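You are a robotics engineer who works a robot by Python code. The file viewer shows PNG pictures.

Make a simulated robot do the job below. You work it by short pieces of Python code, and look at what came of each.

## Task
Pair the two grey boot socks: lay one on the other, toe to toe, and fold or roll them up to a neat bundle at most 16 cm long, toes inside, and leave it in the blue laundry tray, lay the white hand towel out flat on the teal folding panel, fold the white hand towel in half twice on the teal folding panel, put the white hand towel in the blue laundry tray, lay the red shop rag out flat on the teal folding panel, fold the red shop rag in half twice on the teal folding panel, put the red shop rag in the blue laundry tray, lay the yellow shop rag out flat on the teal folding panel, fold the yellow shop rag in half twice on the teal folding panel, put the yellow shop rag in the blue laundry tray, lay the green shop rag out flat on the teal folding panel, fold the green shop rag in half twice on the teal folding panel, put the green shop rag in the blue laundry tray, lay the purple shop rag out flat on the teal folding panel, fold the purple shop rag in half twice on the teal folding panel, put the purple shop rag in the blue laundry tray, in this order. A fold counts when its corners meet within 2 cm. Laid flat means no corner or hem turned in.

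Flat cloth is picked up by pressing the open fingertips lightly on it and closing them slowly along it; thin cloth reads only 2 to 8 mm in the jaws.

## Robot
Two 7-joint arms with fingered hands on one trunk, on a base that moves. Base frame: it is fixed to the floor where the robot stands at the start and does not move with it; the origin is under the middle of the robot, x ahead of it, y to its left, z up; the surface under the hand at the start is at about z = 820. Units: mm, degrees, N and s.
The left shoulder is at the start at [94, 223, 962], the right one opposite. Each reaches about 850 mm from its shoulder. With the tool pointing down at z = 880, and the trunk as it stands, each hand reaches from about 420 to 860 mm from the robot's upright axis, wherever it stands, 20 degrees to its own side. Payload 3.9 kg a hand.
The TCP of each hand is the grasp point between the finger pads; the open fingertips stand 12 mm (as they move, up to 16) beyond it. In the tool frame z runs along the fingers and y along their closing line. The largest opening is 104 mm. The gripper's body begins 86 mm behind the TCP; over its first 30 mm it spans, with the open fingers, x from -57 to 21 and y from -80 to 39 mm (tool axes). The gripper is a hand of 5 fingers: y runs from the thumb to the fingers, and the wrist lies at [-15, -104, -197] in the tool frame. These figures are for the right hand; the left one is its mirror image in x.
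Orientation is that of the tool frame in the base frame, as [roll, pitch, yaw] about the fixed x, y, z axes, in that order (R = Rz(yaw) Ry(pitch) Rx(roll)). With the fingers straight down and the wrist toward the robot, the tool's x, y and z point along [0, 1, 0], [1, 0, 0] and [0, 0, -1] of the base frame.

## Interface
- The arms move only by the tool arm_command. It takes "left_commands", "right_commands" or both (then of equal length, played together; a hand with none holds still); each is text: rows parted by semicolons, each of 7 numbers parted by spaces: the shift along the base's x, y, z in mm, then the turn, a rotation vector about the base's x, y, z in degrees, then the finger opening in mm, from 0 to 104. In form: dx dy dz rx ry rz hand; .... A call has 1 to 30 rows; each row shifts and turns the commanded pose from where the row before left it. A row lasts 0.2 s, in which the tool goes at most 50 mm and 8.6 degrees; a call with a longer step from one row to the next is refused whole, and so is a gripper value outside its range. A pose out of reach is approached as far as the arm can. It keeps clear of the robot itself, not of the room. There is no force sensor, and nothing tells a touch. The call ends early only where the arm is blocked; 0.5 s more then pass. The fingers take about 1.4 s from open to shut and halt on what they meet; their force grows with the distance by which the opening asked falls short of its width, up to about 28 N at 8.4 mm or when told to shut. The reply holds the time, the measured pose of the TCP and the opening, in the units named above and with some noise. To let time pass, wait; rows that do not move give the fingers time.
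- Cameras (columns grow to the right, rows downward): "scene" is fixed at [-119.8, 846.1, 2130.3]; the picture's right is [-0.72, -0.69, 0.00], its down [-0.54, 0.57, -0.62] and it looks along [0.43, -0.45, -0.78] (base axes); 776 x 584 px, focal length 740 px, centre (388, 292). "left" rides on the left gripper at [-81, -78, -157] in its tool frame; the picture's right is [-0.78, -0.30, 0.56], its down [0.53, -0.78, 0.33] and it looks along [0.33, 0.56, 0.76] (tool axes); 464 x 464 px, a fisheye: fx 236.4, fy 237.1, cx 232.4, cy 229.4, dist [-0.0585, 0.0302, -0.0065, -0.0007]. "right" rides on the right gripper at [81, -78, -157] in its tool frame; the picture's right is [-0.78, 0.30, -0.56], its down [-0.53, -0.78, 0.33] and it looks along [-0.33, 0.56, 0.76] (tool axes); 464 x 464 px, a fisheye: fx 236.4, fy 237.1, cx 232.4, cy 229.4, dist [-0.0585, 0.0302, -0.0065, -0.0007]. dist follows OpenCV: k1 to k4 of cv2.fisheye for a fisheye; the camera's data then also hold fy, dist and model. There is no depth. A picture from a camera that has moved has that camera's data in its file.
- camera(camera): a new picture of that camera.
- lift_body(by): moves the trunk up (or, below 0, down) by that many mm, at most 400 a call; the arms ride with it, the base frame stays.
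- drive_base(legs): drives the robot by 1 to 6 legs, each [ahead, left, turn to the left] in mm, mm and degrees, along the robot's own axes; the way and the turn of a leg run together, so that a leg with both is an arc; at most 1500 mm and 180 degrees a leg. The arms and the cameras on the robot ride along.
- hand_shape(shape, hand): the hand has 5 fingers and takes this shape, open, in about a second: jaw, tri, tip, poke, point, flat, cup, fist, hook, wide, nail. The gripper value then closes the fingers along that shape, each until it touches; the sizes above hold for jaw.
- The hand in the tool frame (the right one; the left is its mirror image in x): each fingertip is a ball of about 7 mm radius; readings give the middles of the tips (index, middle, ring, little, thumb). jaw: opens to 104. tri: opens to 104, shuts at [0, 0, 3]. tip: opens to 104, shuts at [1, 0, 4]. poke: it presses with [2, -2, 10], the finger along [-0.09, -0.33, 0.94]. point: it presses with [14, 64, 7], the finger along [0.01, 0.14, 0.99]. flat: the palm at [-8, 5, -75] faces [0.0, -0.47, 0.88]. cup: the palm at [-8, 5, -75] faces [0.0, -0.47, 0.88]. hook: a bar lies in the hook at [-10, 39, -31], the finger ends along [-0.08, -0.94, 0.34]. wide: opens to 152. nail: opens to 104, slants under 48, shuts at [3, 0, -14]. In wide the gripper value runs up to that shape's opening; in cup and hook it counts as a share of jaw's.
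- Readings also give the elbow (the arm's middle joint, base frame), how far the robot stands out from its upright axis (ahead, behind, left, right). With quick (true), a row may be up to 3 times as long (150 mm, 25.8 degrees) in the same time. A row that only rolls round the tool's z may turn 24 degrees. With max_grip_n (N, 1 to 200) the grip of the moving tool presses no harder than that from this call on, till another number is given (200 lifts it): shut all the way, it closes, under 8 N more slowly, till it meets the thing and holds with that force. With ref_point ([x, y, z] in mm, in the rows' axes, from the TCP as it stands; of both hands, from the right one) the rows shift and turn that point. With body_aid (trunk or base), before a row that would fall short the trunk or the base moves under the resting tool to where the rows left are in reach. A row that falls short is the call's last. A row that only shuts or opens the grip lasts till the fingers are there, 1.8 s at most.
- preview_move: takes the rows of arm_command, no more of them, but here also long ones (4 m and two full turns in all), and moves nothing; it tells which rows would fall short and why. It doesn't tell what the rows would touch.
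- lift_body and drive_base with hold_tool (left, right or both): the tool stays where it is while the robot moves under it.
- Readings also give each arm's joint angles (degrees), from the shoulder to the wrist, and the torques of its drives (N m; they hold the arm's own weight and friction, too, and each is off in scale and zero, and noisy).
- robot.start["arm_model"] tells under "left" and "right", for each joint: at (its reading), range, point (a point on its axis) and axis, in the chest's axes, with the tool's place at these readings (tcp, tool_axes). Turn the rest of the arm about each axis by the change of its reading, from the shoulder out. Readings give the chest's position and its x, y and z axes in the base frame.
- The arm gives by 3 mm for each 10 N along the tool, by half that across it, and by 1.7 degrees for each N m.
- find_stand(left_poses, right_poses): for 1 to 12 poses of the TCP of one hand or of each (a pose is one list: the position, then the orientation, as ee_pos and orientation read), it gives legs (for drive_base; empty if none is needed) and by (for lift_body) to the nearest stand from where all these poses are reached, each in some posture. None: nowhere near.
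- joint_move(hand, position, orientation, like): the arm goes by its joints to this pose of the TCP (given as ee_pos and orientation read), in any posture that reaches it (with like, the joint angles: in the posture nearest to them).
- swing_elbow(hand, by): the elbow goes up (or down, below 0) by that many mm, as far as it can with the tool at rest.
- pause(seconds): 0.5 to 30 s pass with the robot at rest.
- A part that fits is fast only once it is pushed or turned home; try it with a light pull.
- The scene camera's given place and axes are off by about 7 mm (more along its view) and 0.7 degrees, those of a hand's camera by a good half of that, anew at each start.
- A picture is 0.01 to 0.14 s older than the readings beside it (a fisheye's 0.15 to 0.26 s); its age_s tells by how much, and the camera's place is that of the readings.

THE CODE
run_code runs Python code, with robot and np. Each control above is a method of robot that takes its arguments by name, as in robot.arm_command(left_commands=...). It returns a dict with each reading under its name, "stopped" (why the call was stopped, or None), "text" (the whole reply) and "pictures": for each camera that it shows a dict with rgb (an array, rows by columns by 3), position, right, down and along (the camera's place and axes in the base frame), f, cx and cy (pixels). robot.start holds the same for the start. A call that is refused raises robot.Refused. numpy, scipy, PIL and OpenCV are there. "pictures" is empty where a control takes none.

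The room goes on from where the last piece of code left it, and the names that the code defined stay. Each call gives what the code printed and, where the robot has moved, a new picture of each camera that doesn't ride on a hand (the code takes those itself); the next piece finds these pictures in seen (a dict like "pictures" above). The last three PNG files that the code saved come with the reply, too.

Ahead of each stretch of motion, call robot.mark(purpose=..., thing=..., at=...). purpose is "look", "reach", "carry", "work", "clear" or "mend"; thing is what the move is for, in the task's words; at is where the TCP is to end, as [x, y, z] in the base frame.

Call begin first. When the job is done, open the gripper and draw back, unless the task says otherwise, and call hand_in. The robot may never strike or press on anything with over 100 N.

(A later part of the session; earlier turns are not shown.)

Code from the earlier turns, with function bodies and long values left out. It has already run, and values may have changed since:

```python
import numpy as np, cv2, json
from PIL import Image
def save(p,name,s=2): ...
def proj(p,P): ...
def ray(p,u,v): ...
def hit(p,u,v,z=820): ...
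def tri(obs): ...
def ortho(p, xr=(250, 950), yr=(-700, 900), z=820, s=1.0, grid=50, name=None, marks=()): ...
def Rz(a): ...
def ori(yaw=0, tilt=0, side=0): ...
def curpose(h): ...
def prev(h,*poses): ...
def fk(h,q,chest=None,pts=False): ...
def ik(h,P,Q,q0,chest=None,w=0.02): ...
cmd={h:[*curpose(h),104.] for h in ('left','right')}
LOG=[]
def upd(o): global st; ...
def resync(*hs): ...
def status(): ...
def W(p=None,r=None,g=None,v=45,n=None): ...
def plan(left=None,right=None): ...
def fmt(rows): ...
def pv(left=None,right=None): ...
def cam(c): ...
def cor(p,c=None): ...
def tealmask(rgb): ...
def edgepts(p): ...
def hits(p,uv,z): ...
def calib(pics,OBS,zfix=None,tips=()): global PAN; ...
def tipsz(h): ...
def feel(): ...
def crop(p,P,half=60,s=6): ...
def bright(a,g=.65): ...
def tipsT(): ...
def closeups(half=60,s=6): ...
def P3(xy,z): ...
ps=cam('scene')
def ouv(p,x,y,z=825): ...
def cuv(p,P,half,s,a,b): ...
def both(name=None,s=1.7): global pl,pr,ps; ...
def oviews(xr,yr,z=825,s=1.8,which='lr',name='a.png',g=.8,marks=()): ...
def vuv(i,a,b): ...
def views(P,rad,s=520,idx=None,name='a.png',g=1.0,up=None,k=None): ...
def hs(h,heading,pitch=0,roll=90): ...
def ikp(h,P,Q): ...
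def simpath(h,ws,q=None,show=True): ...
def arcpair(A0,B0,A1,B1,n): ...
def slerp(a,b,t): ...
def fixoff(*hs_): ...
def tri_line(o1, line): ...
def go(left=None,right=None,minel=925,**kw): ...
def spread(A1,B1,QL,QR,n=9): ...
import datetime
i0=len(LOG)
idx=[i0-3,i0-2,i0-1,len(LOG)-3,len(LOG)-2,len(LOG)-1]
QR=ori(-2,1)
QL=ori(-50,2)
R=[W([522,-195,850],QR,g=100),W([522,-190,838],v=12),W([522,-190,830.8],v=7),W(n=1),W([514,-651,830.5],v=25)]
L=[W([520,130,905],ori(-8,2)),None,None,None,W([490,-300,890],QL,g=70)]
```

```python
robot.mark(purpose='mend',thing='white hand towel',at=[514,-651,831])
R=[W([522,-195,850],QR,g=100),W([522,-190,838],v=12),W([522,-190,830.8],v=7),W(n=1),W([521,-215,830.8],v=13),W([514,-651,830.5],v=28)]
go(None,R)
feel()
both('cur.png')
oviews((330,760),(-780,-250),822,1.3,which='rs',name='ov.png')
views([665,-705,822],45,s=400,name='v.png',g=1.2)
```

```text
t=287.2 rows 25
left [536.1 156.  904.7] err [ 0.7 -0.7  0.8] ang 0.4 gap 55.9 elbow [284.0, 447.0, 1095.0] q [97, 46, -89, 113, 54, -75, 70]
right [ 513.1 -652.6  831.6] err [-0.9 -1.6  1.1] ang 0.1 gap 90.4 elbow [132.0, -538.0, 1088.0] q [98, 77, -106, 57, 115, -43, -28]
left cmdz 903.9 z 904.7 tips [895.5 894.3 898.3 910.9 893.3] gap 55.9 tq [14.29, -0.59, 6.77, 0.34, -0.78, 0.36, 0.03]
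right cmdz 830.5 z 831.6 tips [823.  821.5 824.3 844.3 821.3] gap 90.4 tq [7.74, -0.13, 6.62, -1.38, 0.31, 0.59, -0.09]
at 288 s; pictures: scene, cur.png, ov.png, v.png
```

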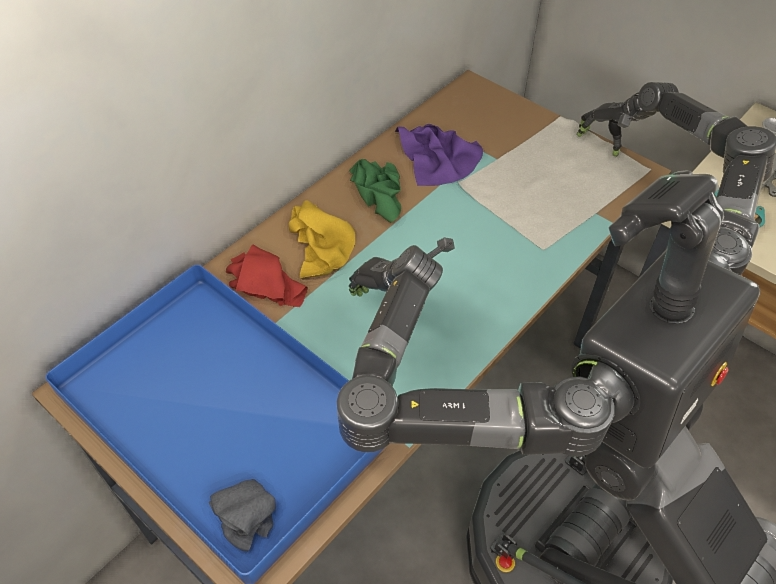

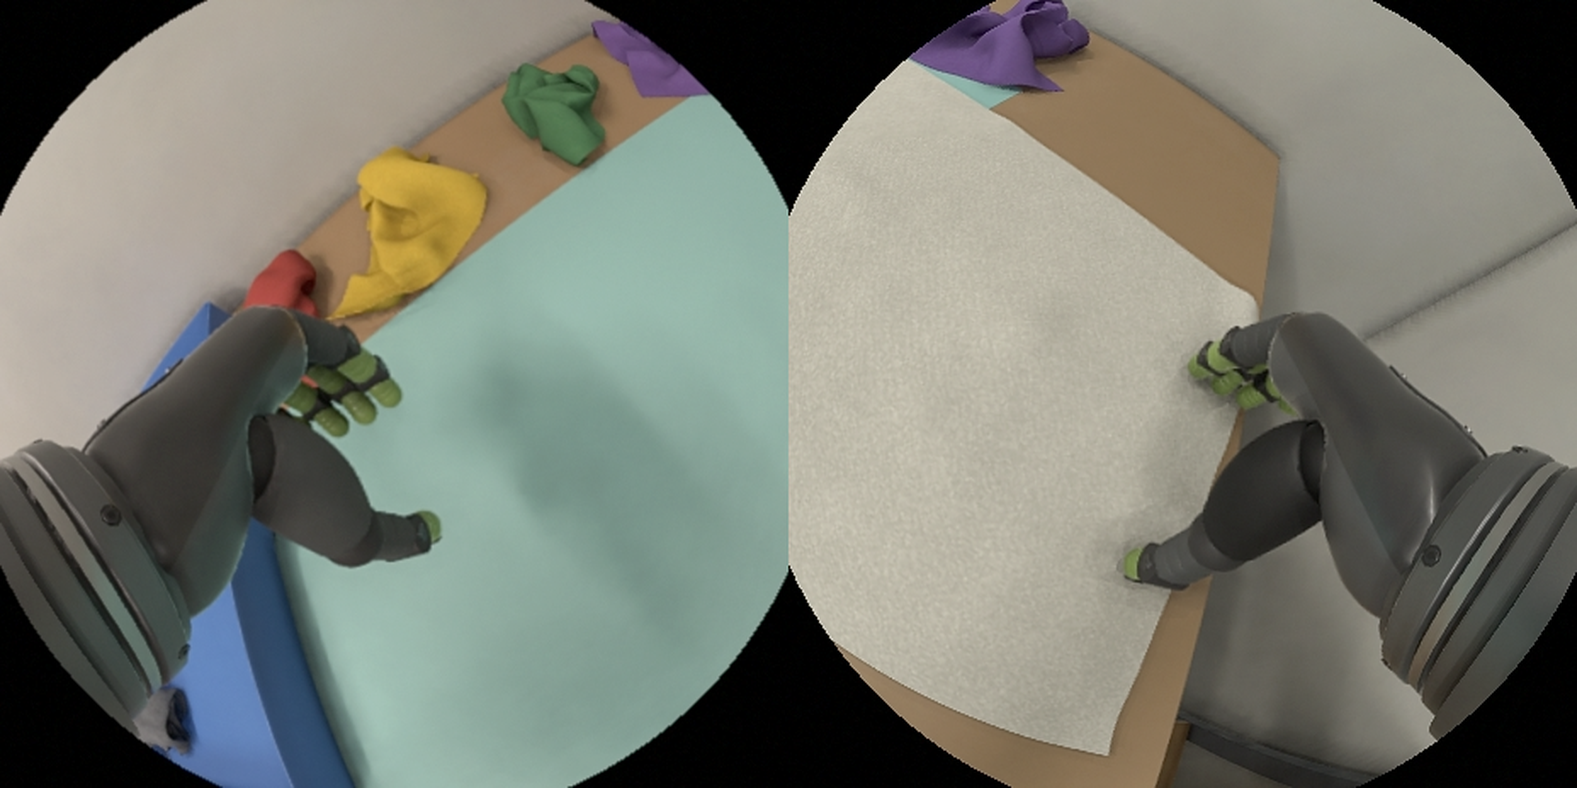

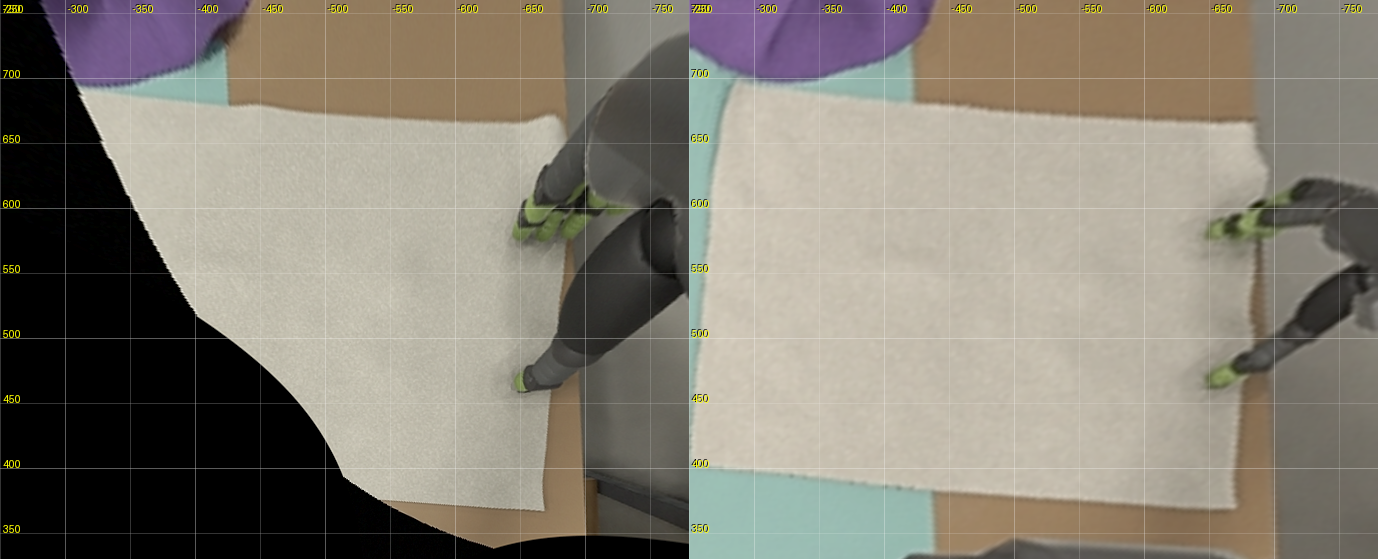

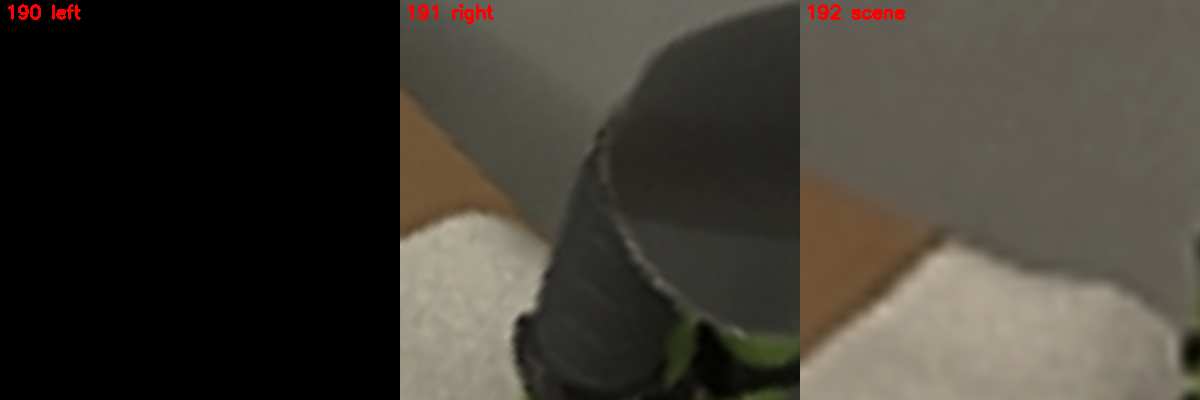

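```python
robot.mark(purpose='mend',thing='white hand towel',at=[528,-646,830])
R=[W([516,-648,842],g=92),W([533,-612,842]),W([533,-610,830],v=7),W(n=1),W([526,-646,830],v=12)]
go(None,R)
feel()
both('cur.png')
oviews((330,760),(-780,-250),822,1.3,which='rs',name='ov.png')
views([660,-700,822],50,s=500,idx=[len(LOG)-2,len(LOG)-1],name='v.png',g=1.2)
```

```text
t=291.0 rows 9
left [536.  156.4 904.8] err [ 0.6 -0.3  0.9] ang 0.4 gap 55.9 elbow [286.0, 446.0, 1089.0] q [97, 46, -89, 113, 54, -75, 69]
right [ 529.4 -645.1  832.7] err [3.4 0.9 2.7] ang 0.2 gap 93.9 elbow [151.0, -534.0, 1087.0] q [101, 75, -110, 55, 117, -42, -28]
left cmdz 903.9 z 904.8 tips [895.6 894.4 898.4 911.  893.4] gap 55.9 tq [14.36, -0.86, 7.03, 0.02, -0.75, 0.48, -0.06]
right cmdz 830.0 z 832.7 tips [822.9 823.1 827.3 844.3 822.2] gap 93.9 tq [7.3, 0.73, 4.84, -2.23, -0.41, 0.25, -0.18]
at 291 s; pictures: scene, cur.png, ov.png, v.png
```

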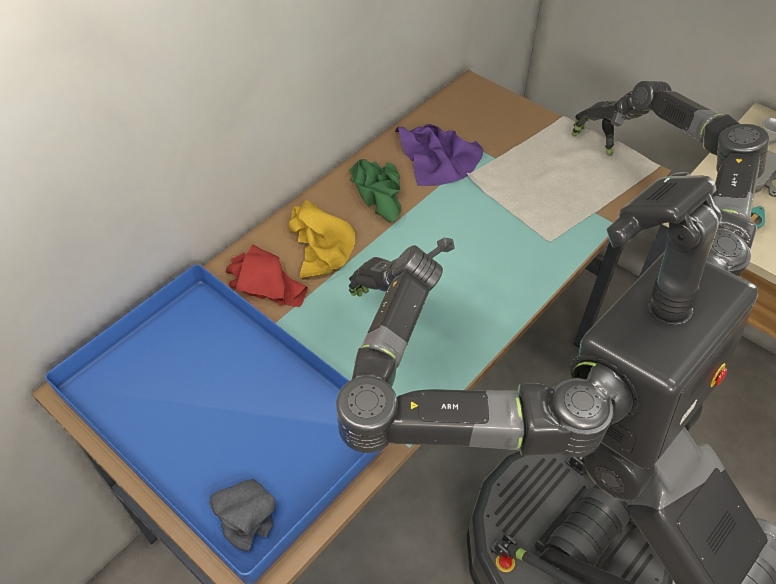

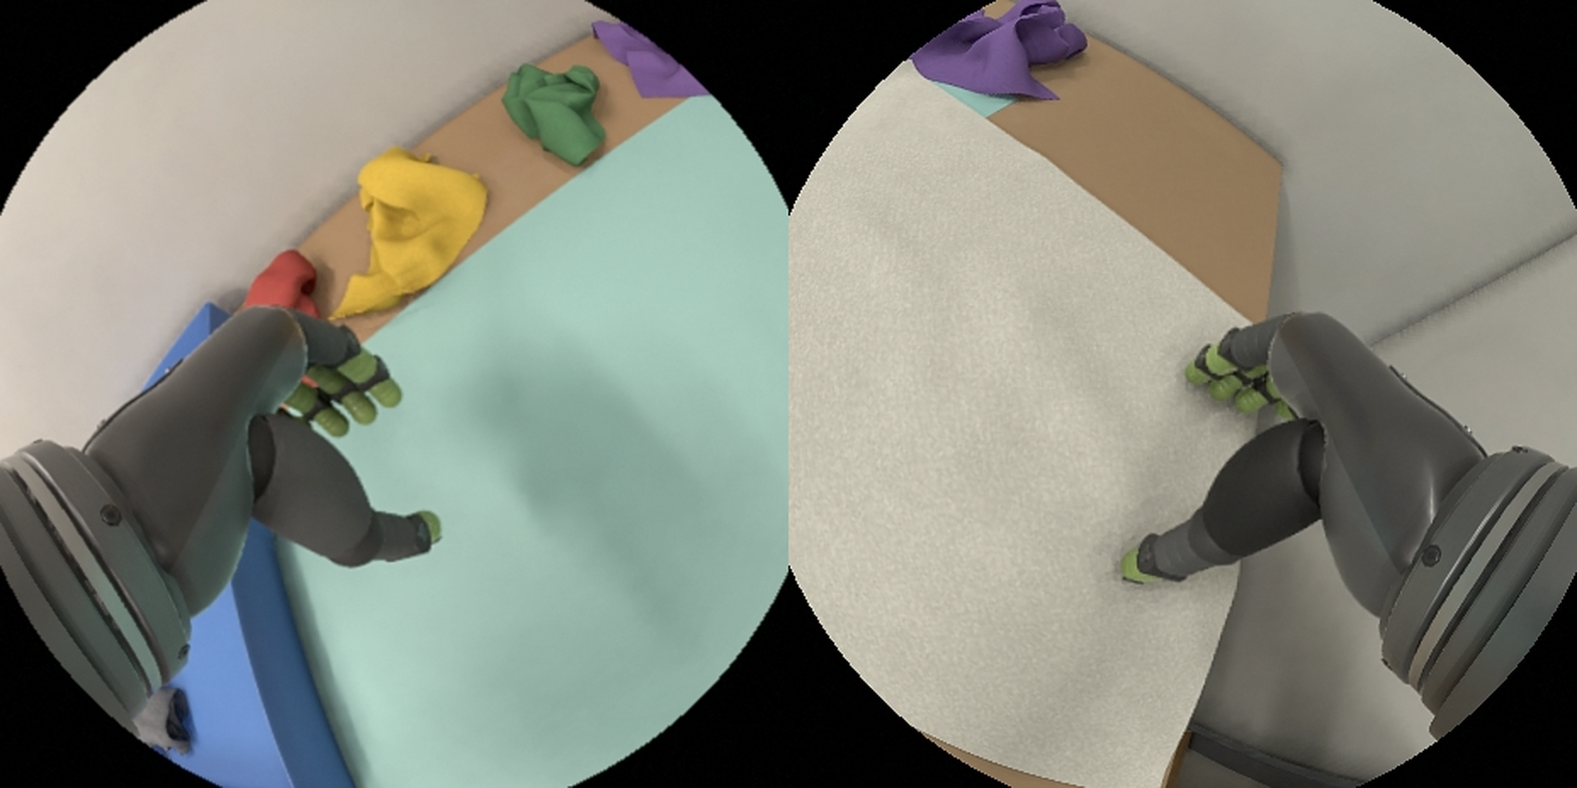

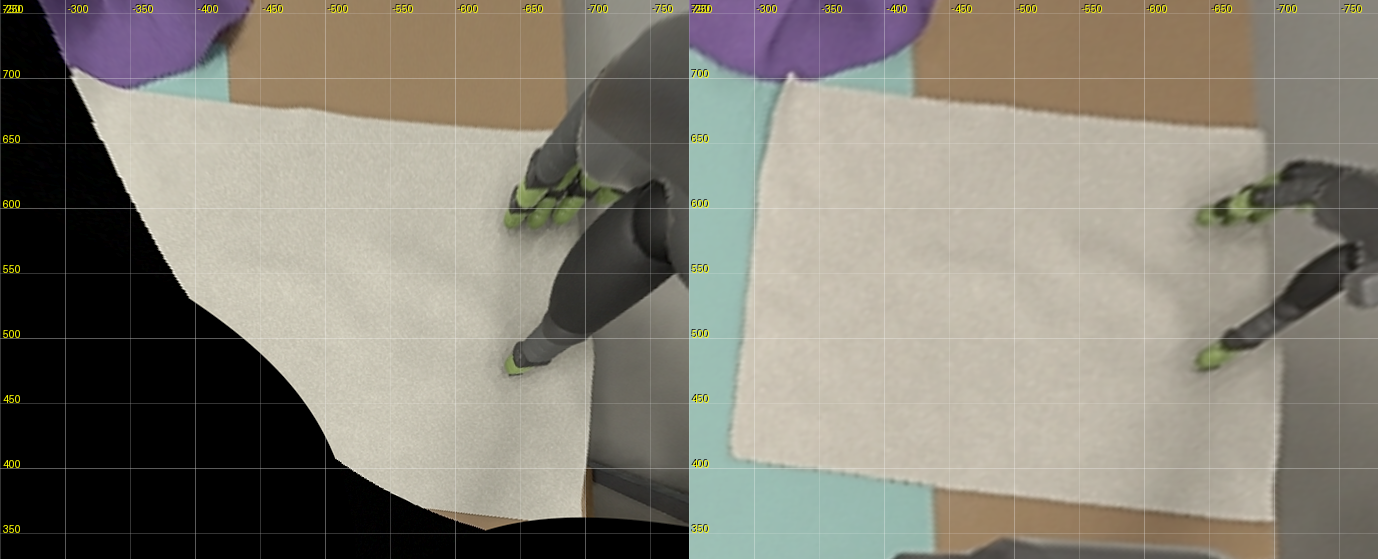

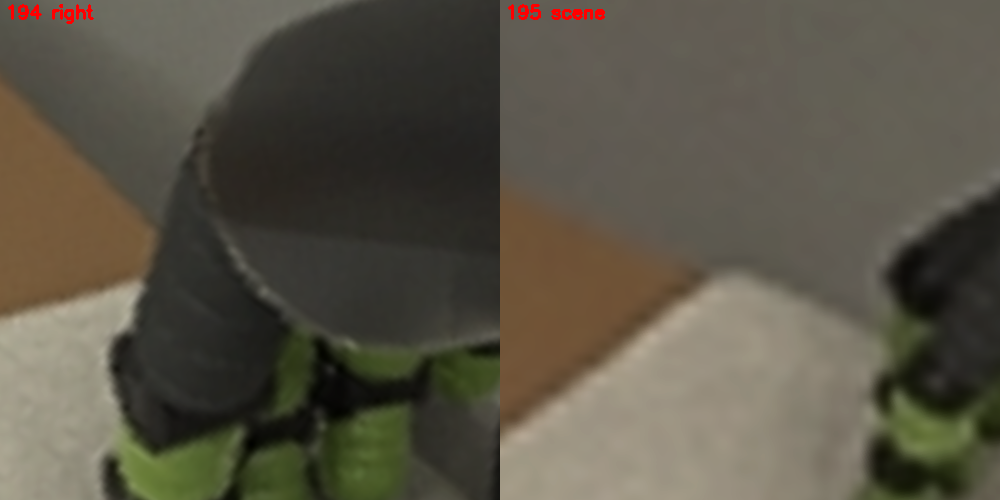

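```python
fixoff()
robot.mark(purpose='mend',thing='white hand towel',at=[540,-280,831])
R=[W([530,-640,855],g=90),W([546,-360,860],ori(-6,1)),W([547,-347,840],v=20),W([547,-346,830.8],v=8),W(n=1),W([541,-280,830.8],ori(-4.5,1),v=10)]
go(None,R)
feel()
both('cur.png')
oviews((330,760),(-780,-200),822,1.3,which='rs',name='ov.png')
views([655,-660,822],50,s=500,idx=[len(LOG)-2,len(LOG)-1],name='v.png',g=1.2)
```

```text
t=295.6 rows 20
left [536.  156.4 904.5] err [ 0.   0.  -0.3] ang 0.5 gap 55.9 elbow [286.0, 448.0, 1090.0] q [97, 46, -89, 113, 54, -75, 69]
right [ 539.7 -281.5  832.3] err [-1.3 -1.5  1.5] ang 0.2 gap 90.4 elbow [227.0, -495.0, 1111.0] q [106, 59, -113, 110, 52, -56, 70]
left cmdz 904.8 z 904.5 tips [895.3 894.1 898.1 910.7 893.1] gap 55.9 tq [15.01, 0.42, 7.5, 0.6, -0.84, 0.41, 0.07]
right cmdz 830.8 z 832.3 tips [822.1 822.7 826.7 841.7 821.5] gap 90.4 tq [8.64, -0.9, 6.34, 0.25, 0.05, 0.34, 0.04]
at 296 s; pictures: scene, cur.png, ov.png, v.png
```

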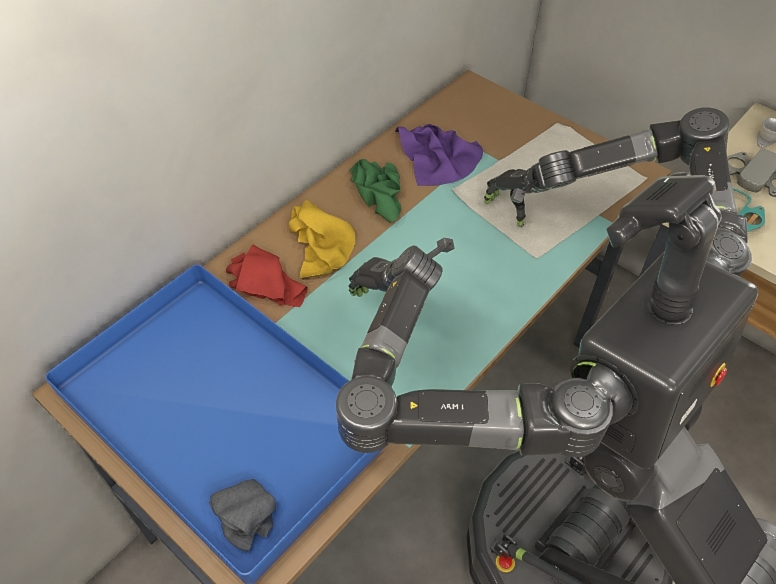

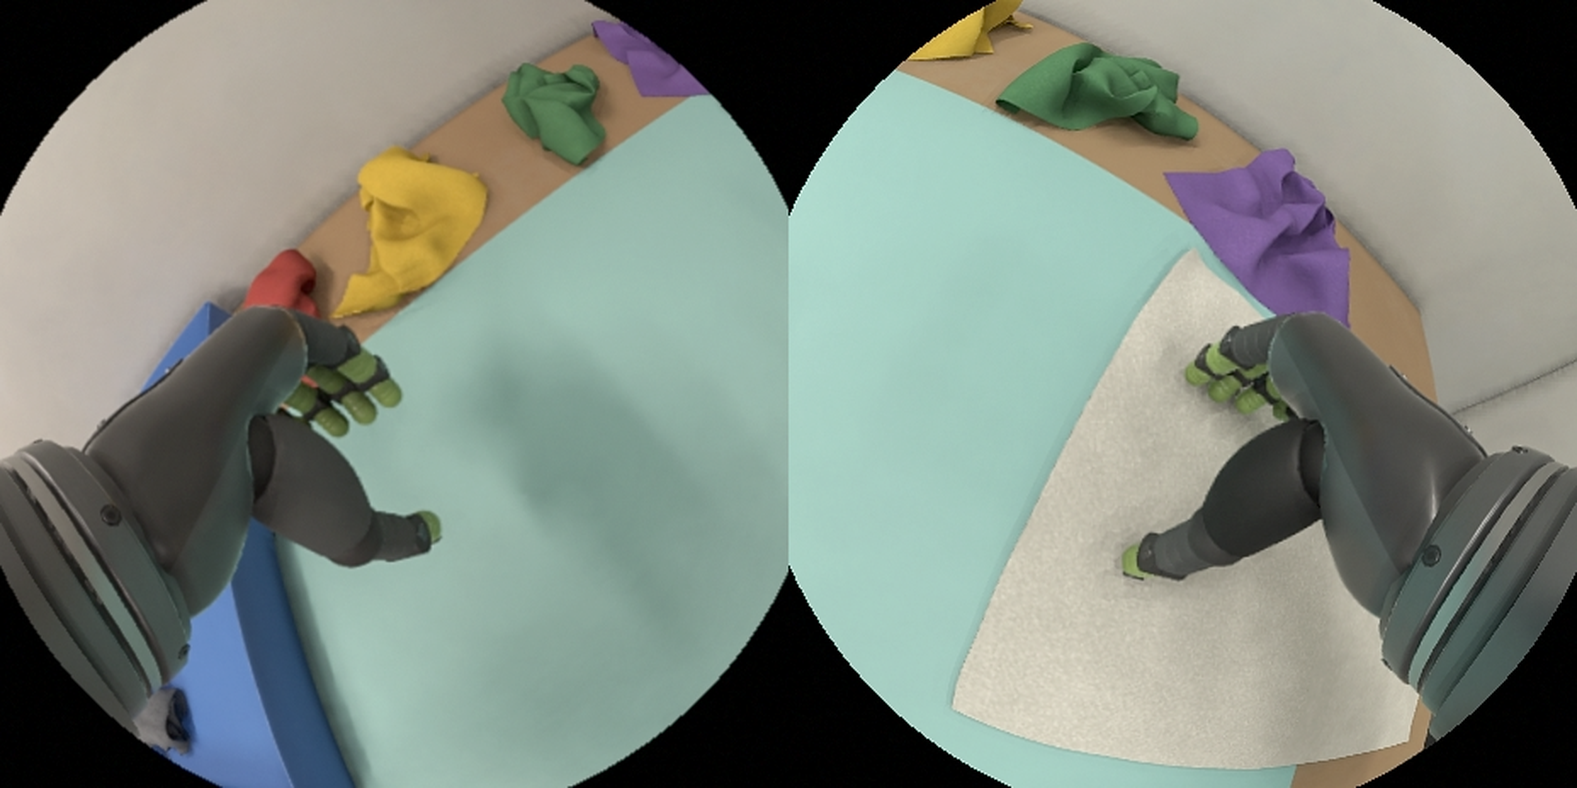

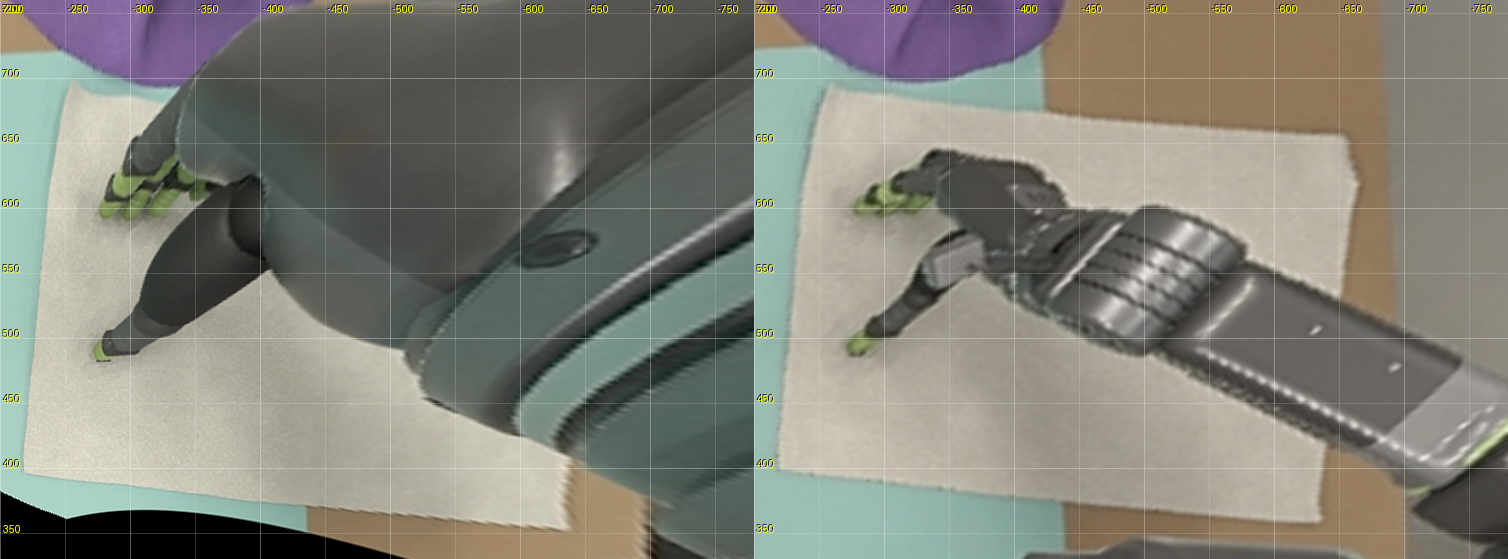

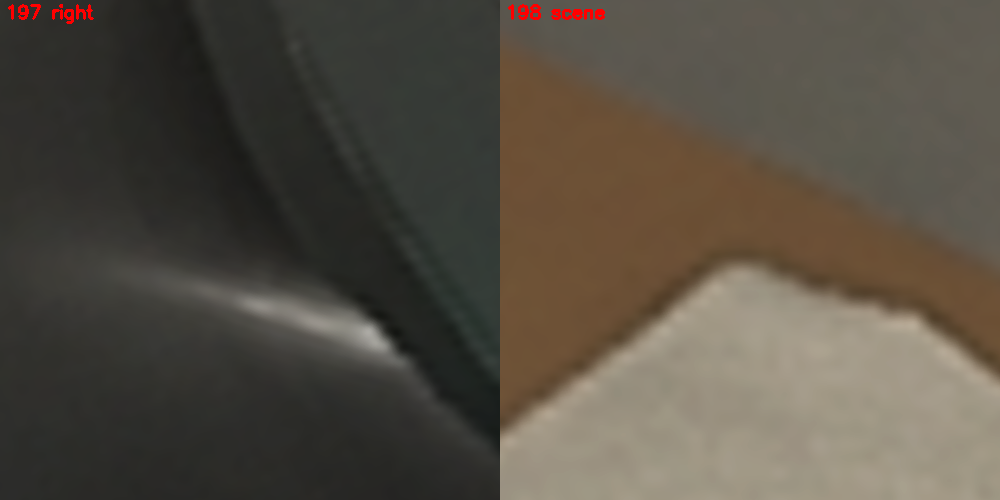

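```python
ims=[]
for i in range(120,160):
    p=LOG[i]
    if p['name']!='scene':
        im=cv2.resize(bright(p['rgb'],.85),(280,280),interpolation=cv2.INTER_AREA).copy();cv2.putText(im,'%d %s'%(i,p['name']),(5,18),0,.6,(255,0,0),2);ims.append(im)
while len(ims)%7: ims.append(np.zeros_like(ims[0]))
Image.fromarray(np.vstack([np.hstack(ims[j:j+7]) for j in range(0,len(ims),7)])).save('m.png')
```

```text
at 296 s; pictures: m.png
```

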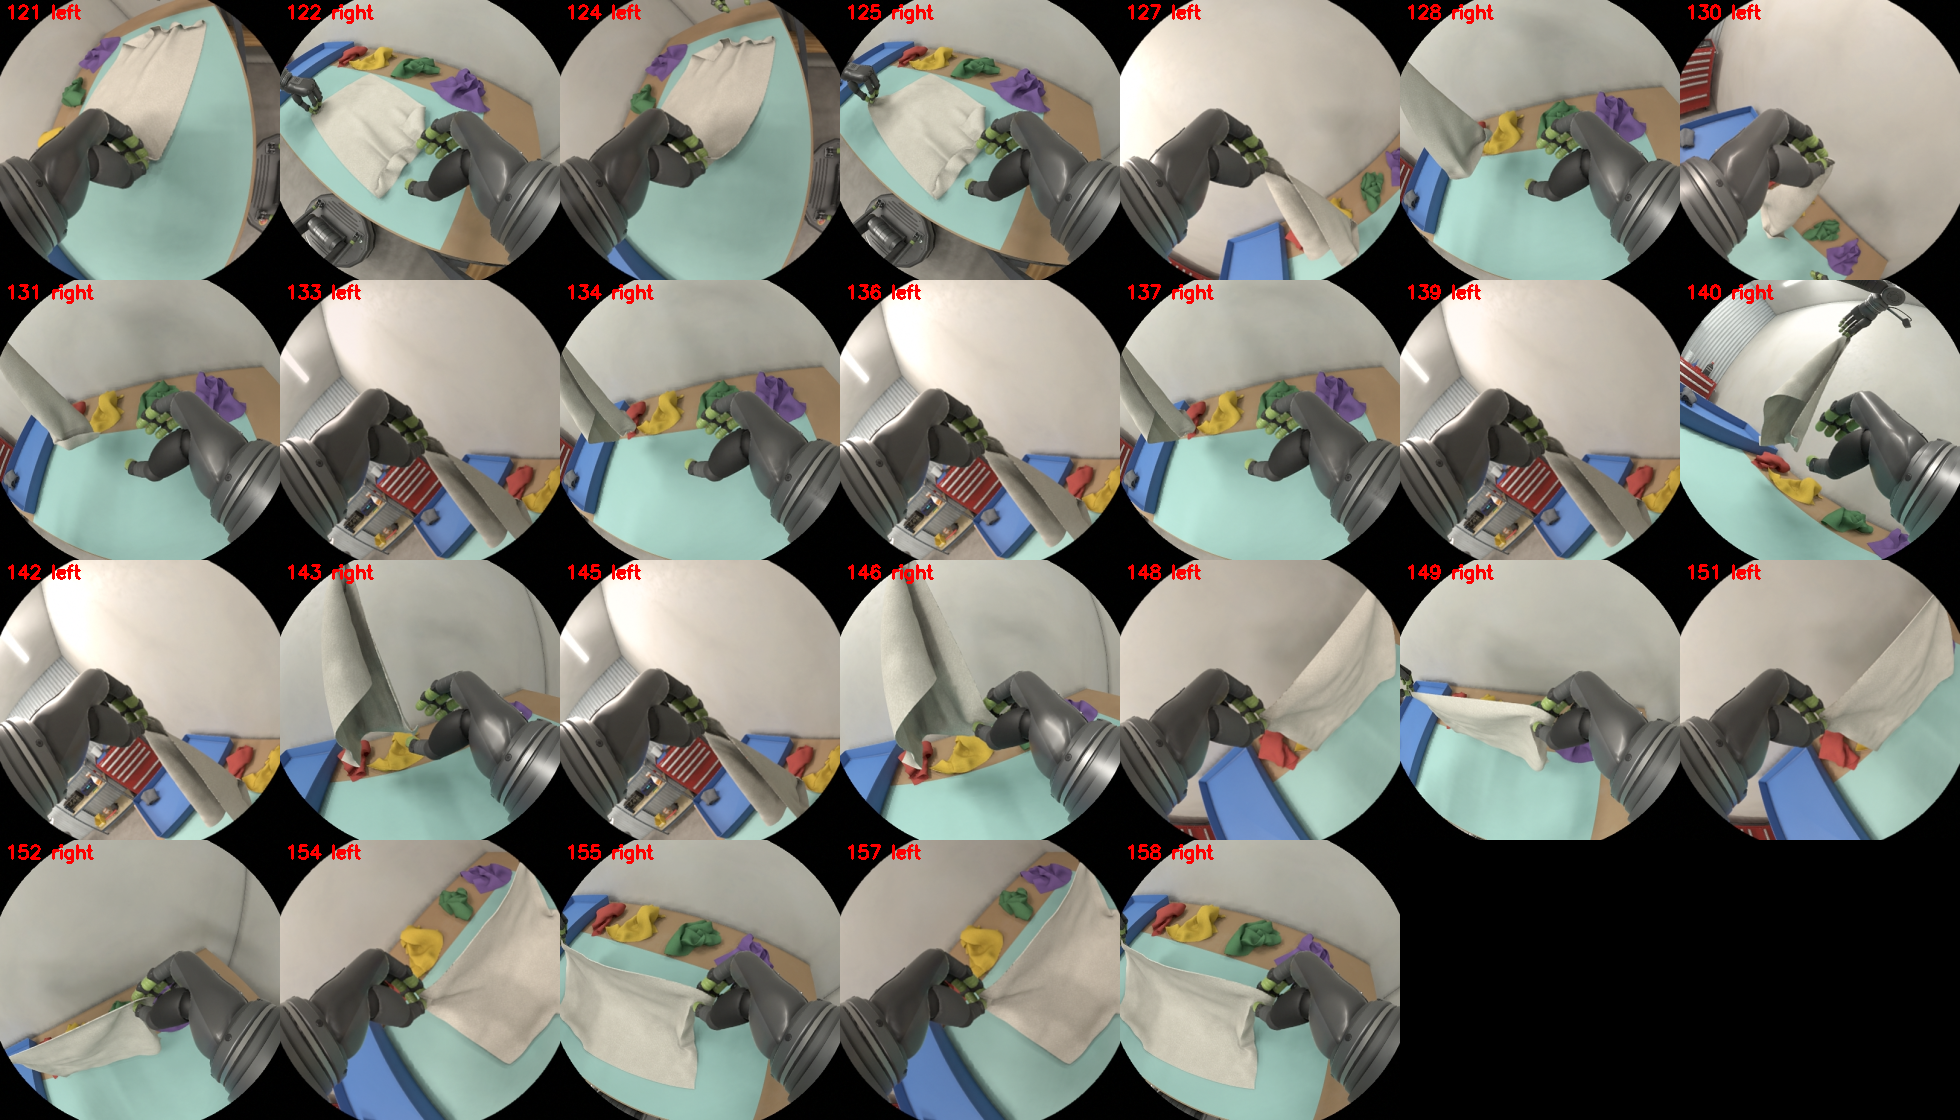

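```python
def cr(i,u,v,h=40,s=6):
    p=LOG[i];k=464/280;u=int(u*k);v=int(v*k)
    im=cv2.resize(bright(p['rgb'][v-h:v+h,u-h:u+h],.9),None,fx=s,fy=s,interpolation=cv2.INTER_CUBIC).copy();cv2.putText(im,'%d'%i,(5,18),0,.6,(255,0,0),2);return im
a=[cr(137,70,150),cr(140,115,158),cr(143,133,165),cr(146,143,160),cr(149,148,160),cr(155,152,162),cr(128,80,135),cr(131,85,160)]
Image.fromarray(np.vstack([np.hstack(a[:4]),np.hstack(a[4:])])).save('m.png')
```

```text
at 296 s; pictures: m.png
```

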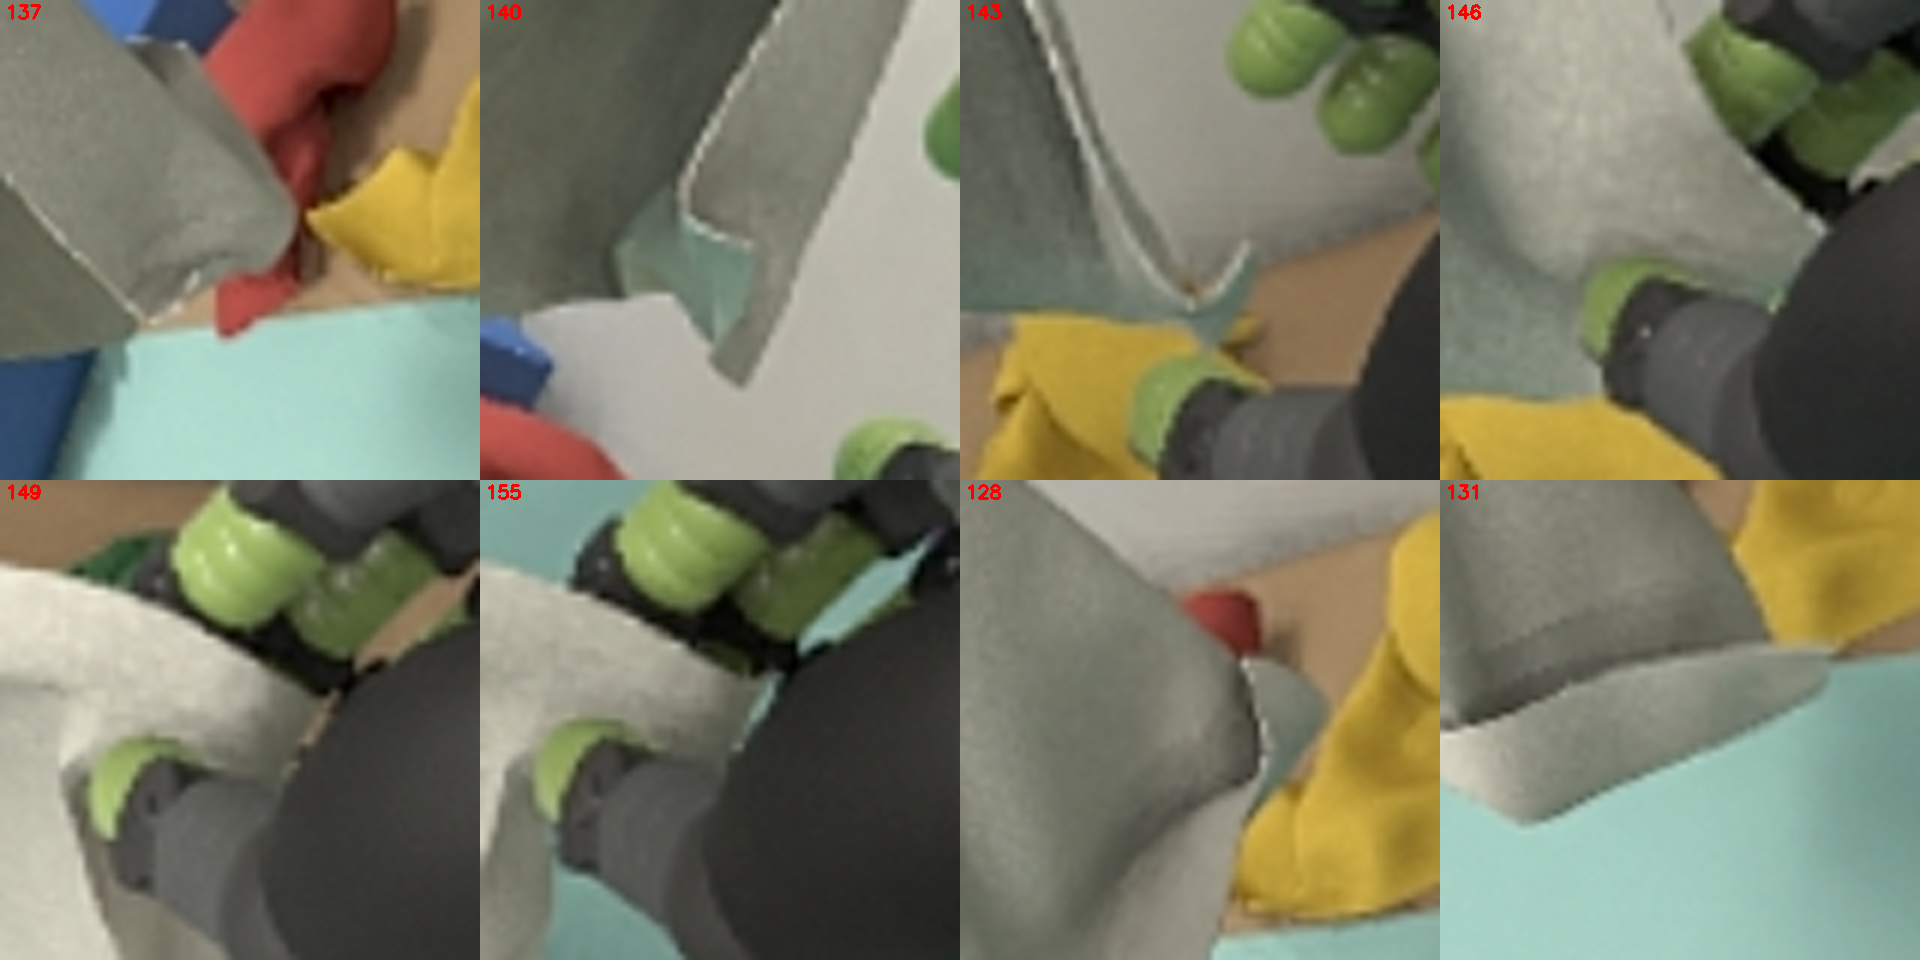

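```python
robot.mark(purpose='mend',thing='white hand towel',at=[503,108,831])
R=[W([503,108,830.6],ori(1,1),v=26),W(n=1),W([504,105,870],g=80)]
L=[W([540,325,935],ori(-20,3)),None,None]
print(pv(L,R));simpath('right',R)
go(L,R,quiet=True)
R=[W([545,-150,915],ori(20,3),g=60),W([585,-395,925],hs('right',70,55),g=40)]
L=[W([545,90,915],ori(-15,3)),W([560,-170,895],ori(-10,2),g=56)]
print(pv(L,R));simpath('right',R);simpath('left',L)
go(L,R)
both('cur.png')
oviews((330,720),(-330,200),822,1.2,which='lrs',name='ov.png')
views([635,-260,825],45,s=500,name='v.png',g=1.2)
```

```text
every row is in reach
right maxerr 0 min elbow z 1062 min wrist z 1026 q [96, 2, -93, 90, 51, -86, 90] elbow [371.0, -213.0, 1083.0] wrist [396.0, 88.0, 1065.0]
every row is in reach
right maxerr 0 min elbow z 1097 min wrist z 1072 q [101, 75, -98, 89, 95, -37, 44] elbow [146.0, -532.0, 1097.0] wrist [444.0, -477.0, 1078.0]
left maxerr 0 min elbow z 1088 min wrist z 1088 q [96, -9, -90, 67, 53, -75, 71] elbow [362.0, 153.0, 1088.0] wrist [453.0, -136.0, 1088.0]
t=304.2 rows 13
left [ 559.2 -169.6  897.3] err [-0.8  0.4  2.3] ang 0.3 gap 55.9 elbow [365.0, 161.0, 1096.0] q [98, -8, -90, 70, 54, -76, 73]
right [ 580.3 -399.9  919.4] err [-4.7 -4.9 -5.6] ang 0.3 gap 40.3 elbow [142.0, -538.0, 1099.0] q [104, 76, -101, 91, 95, -37, 44]
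at 304 s; pictures: scene, cur.png, ov.png, v.png
```

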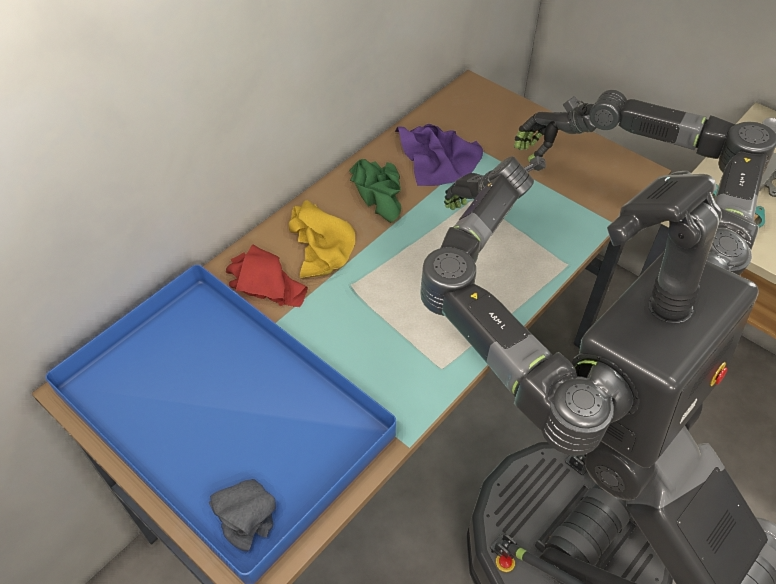

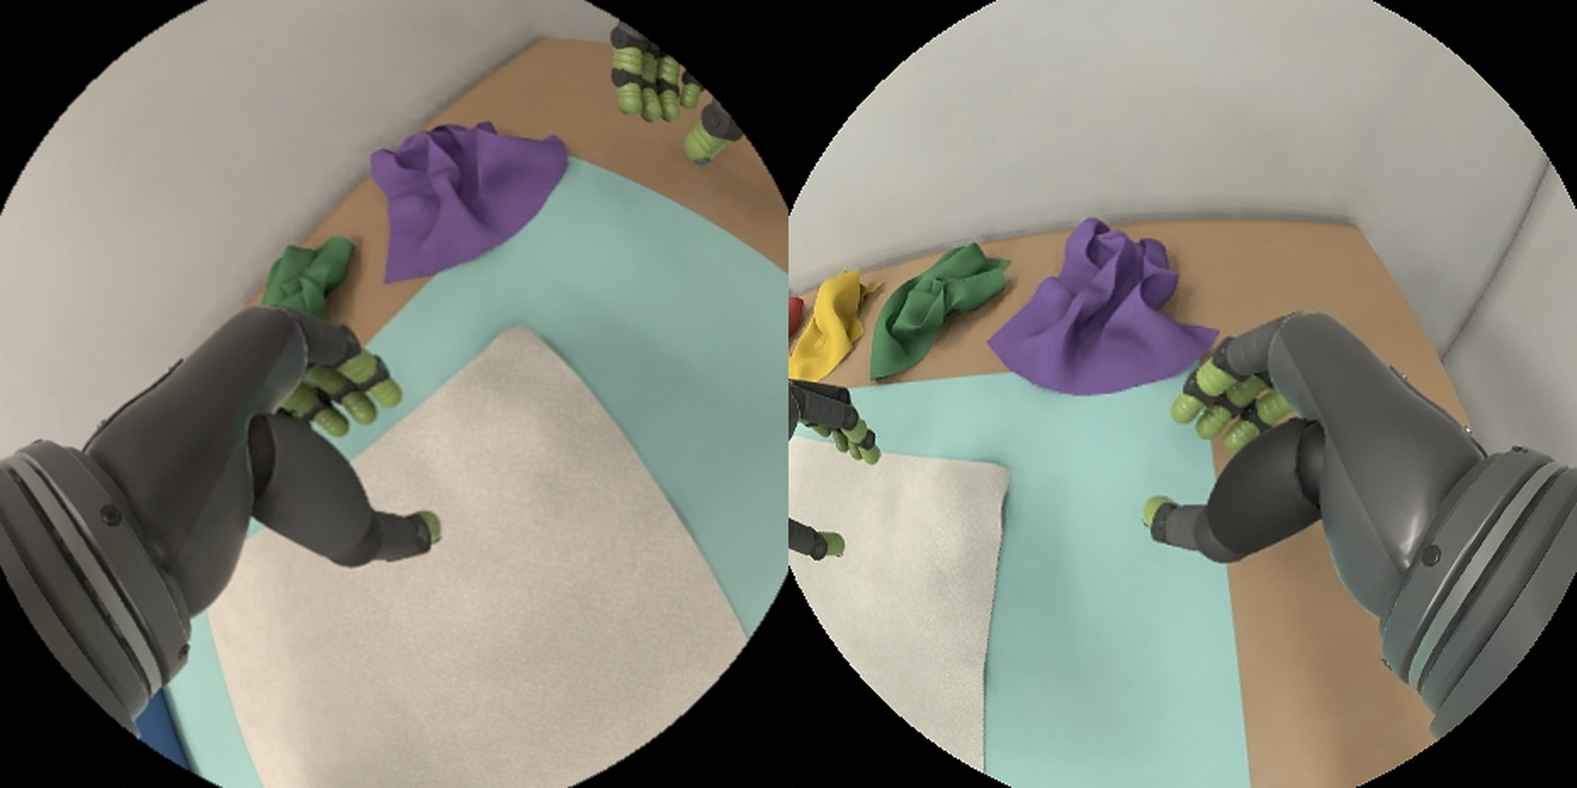

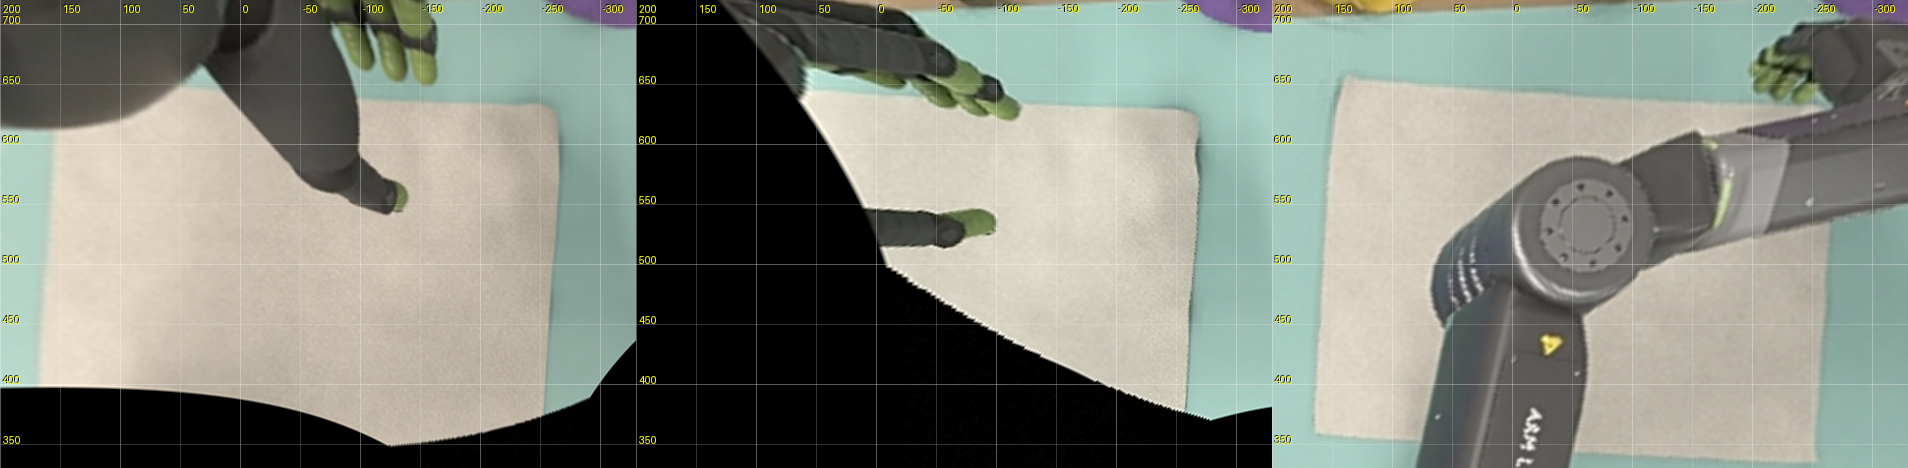

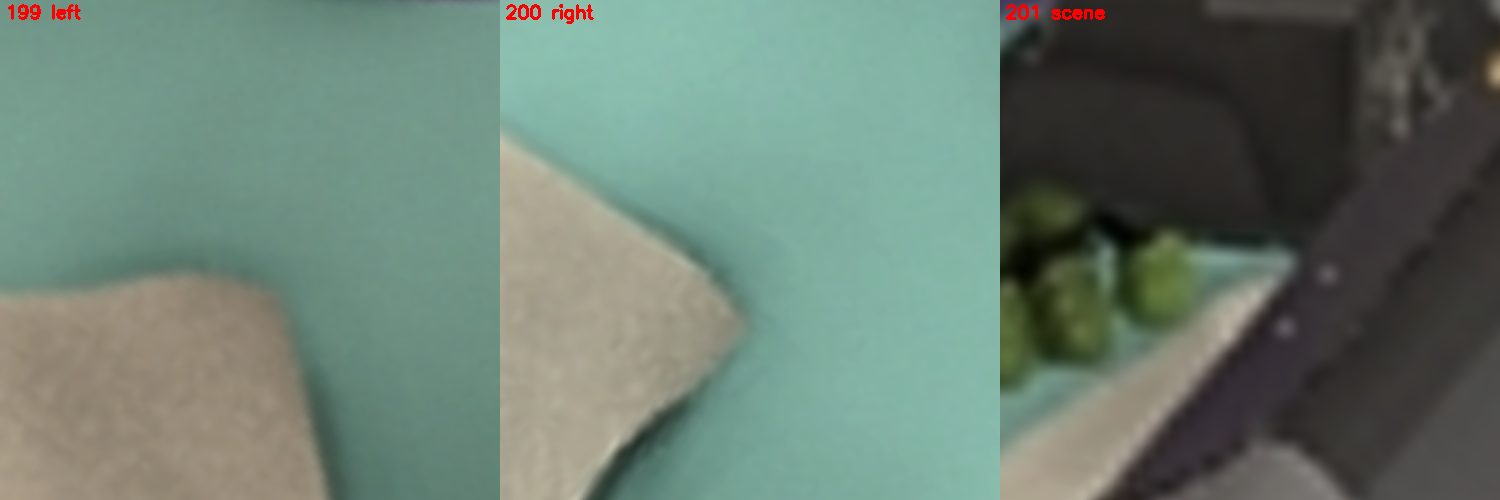

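```python
fixoff()
robot.mark(purpose='reach',thing='white hand towel',at=[504,132,900])
Q=ori(-3,1)
L=[W([520,40,905],Q,g=54),W([504,135,895])]
R=[W([520,-320,915],slerp(cmd['right'][1],Q,.65),g=54),W([484,-236,895],Q)]
go(L,R)
both('cur.png')
oviews((310,690),(60,220),822,2.4,which='ls',name='ov.png');a=np.array(Image.open('ov.png'))
oviews((310,690),(-320,-160),822,2.4,which='rs',name='ov.png');b=np.array(Image.open('ov.png'))
Image.fromarray(np.hstack([a,b])).save('ov.png')
```

```text
t=306.9 rows 8
left [503.4 136.  894. ] err [-0.6  1.  -1. ] ang 0.4 gap 54.1 elbow [289.0, 439.0, 1091.0] q [96, 45, -90, 118, 53, -78, 74]
right [ 485.9 -231.4  895.9] err [1.9 4.6 0.9] ang 0.3 gap 52.9 elbow [218.0, -499.0, 1123.0] q [108, 60, -103, 124, 57, -71, 74]
at 307 s; pictures: scene, cur.png, ov.png
```

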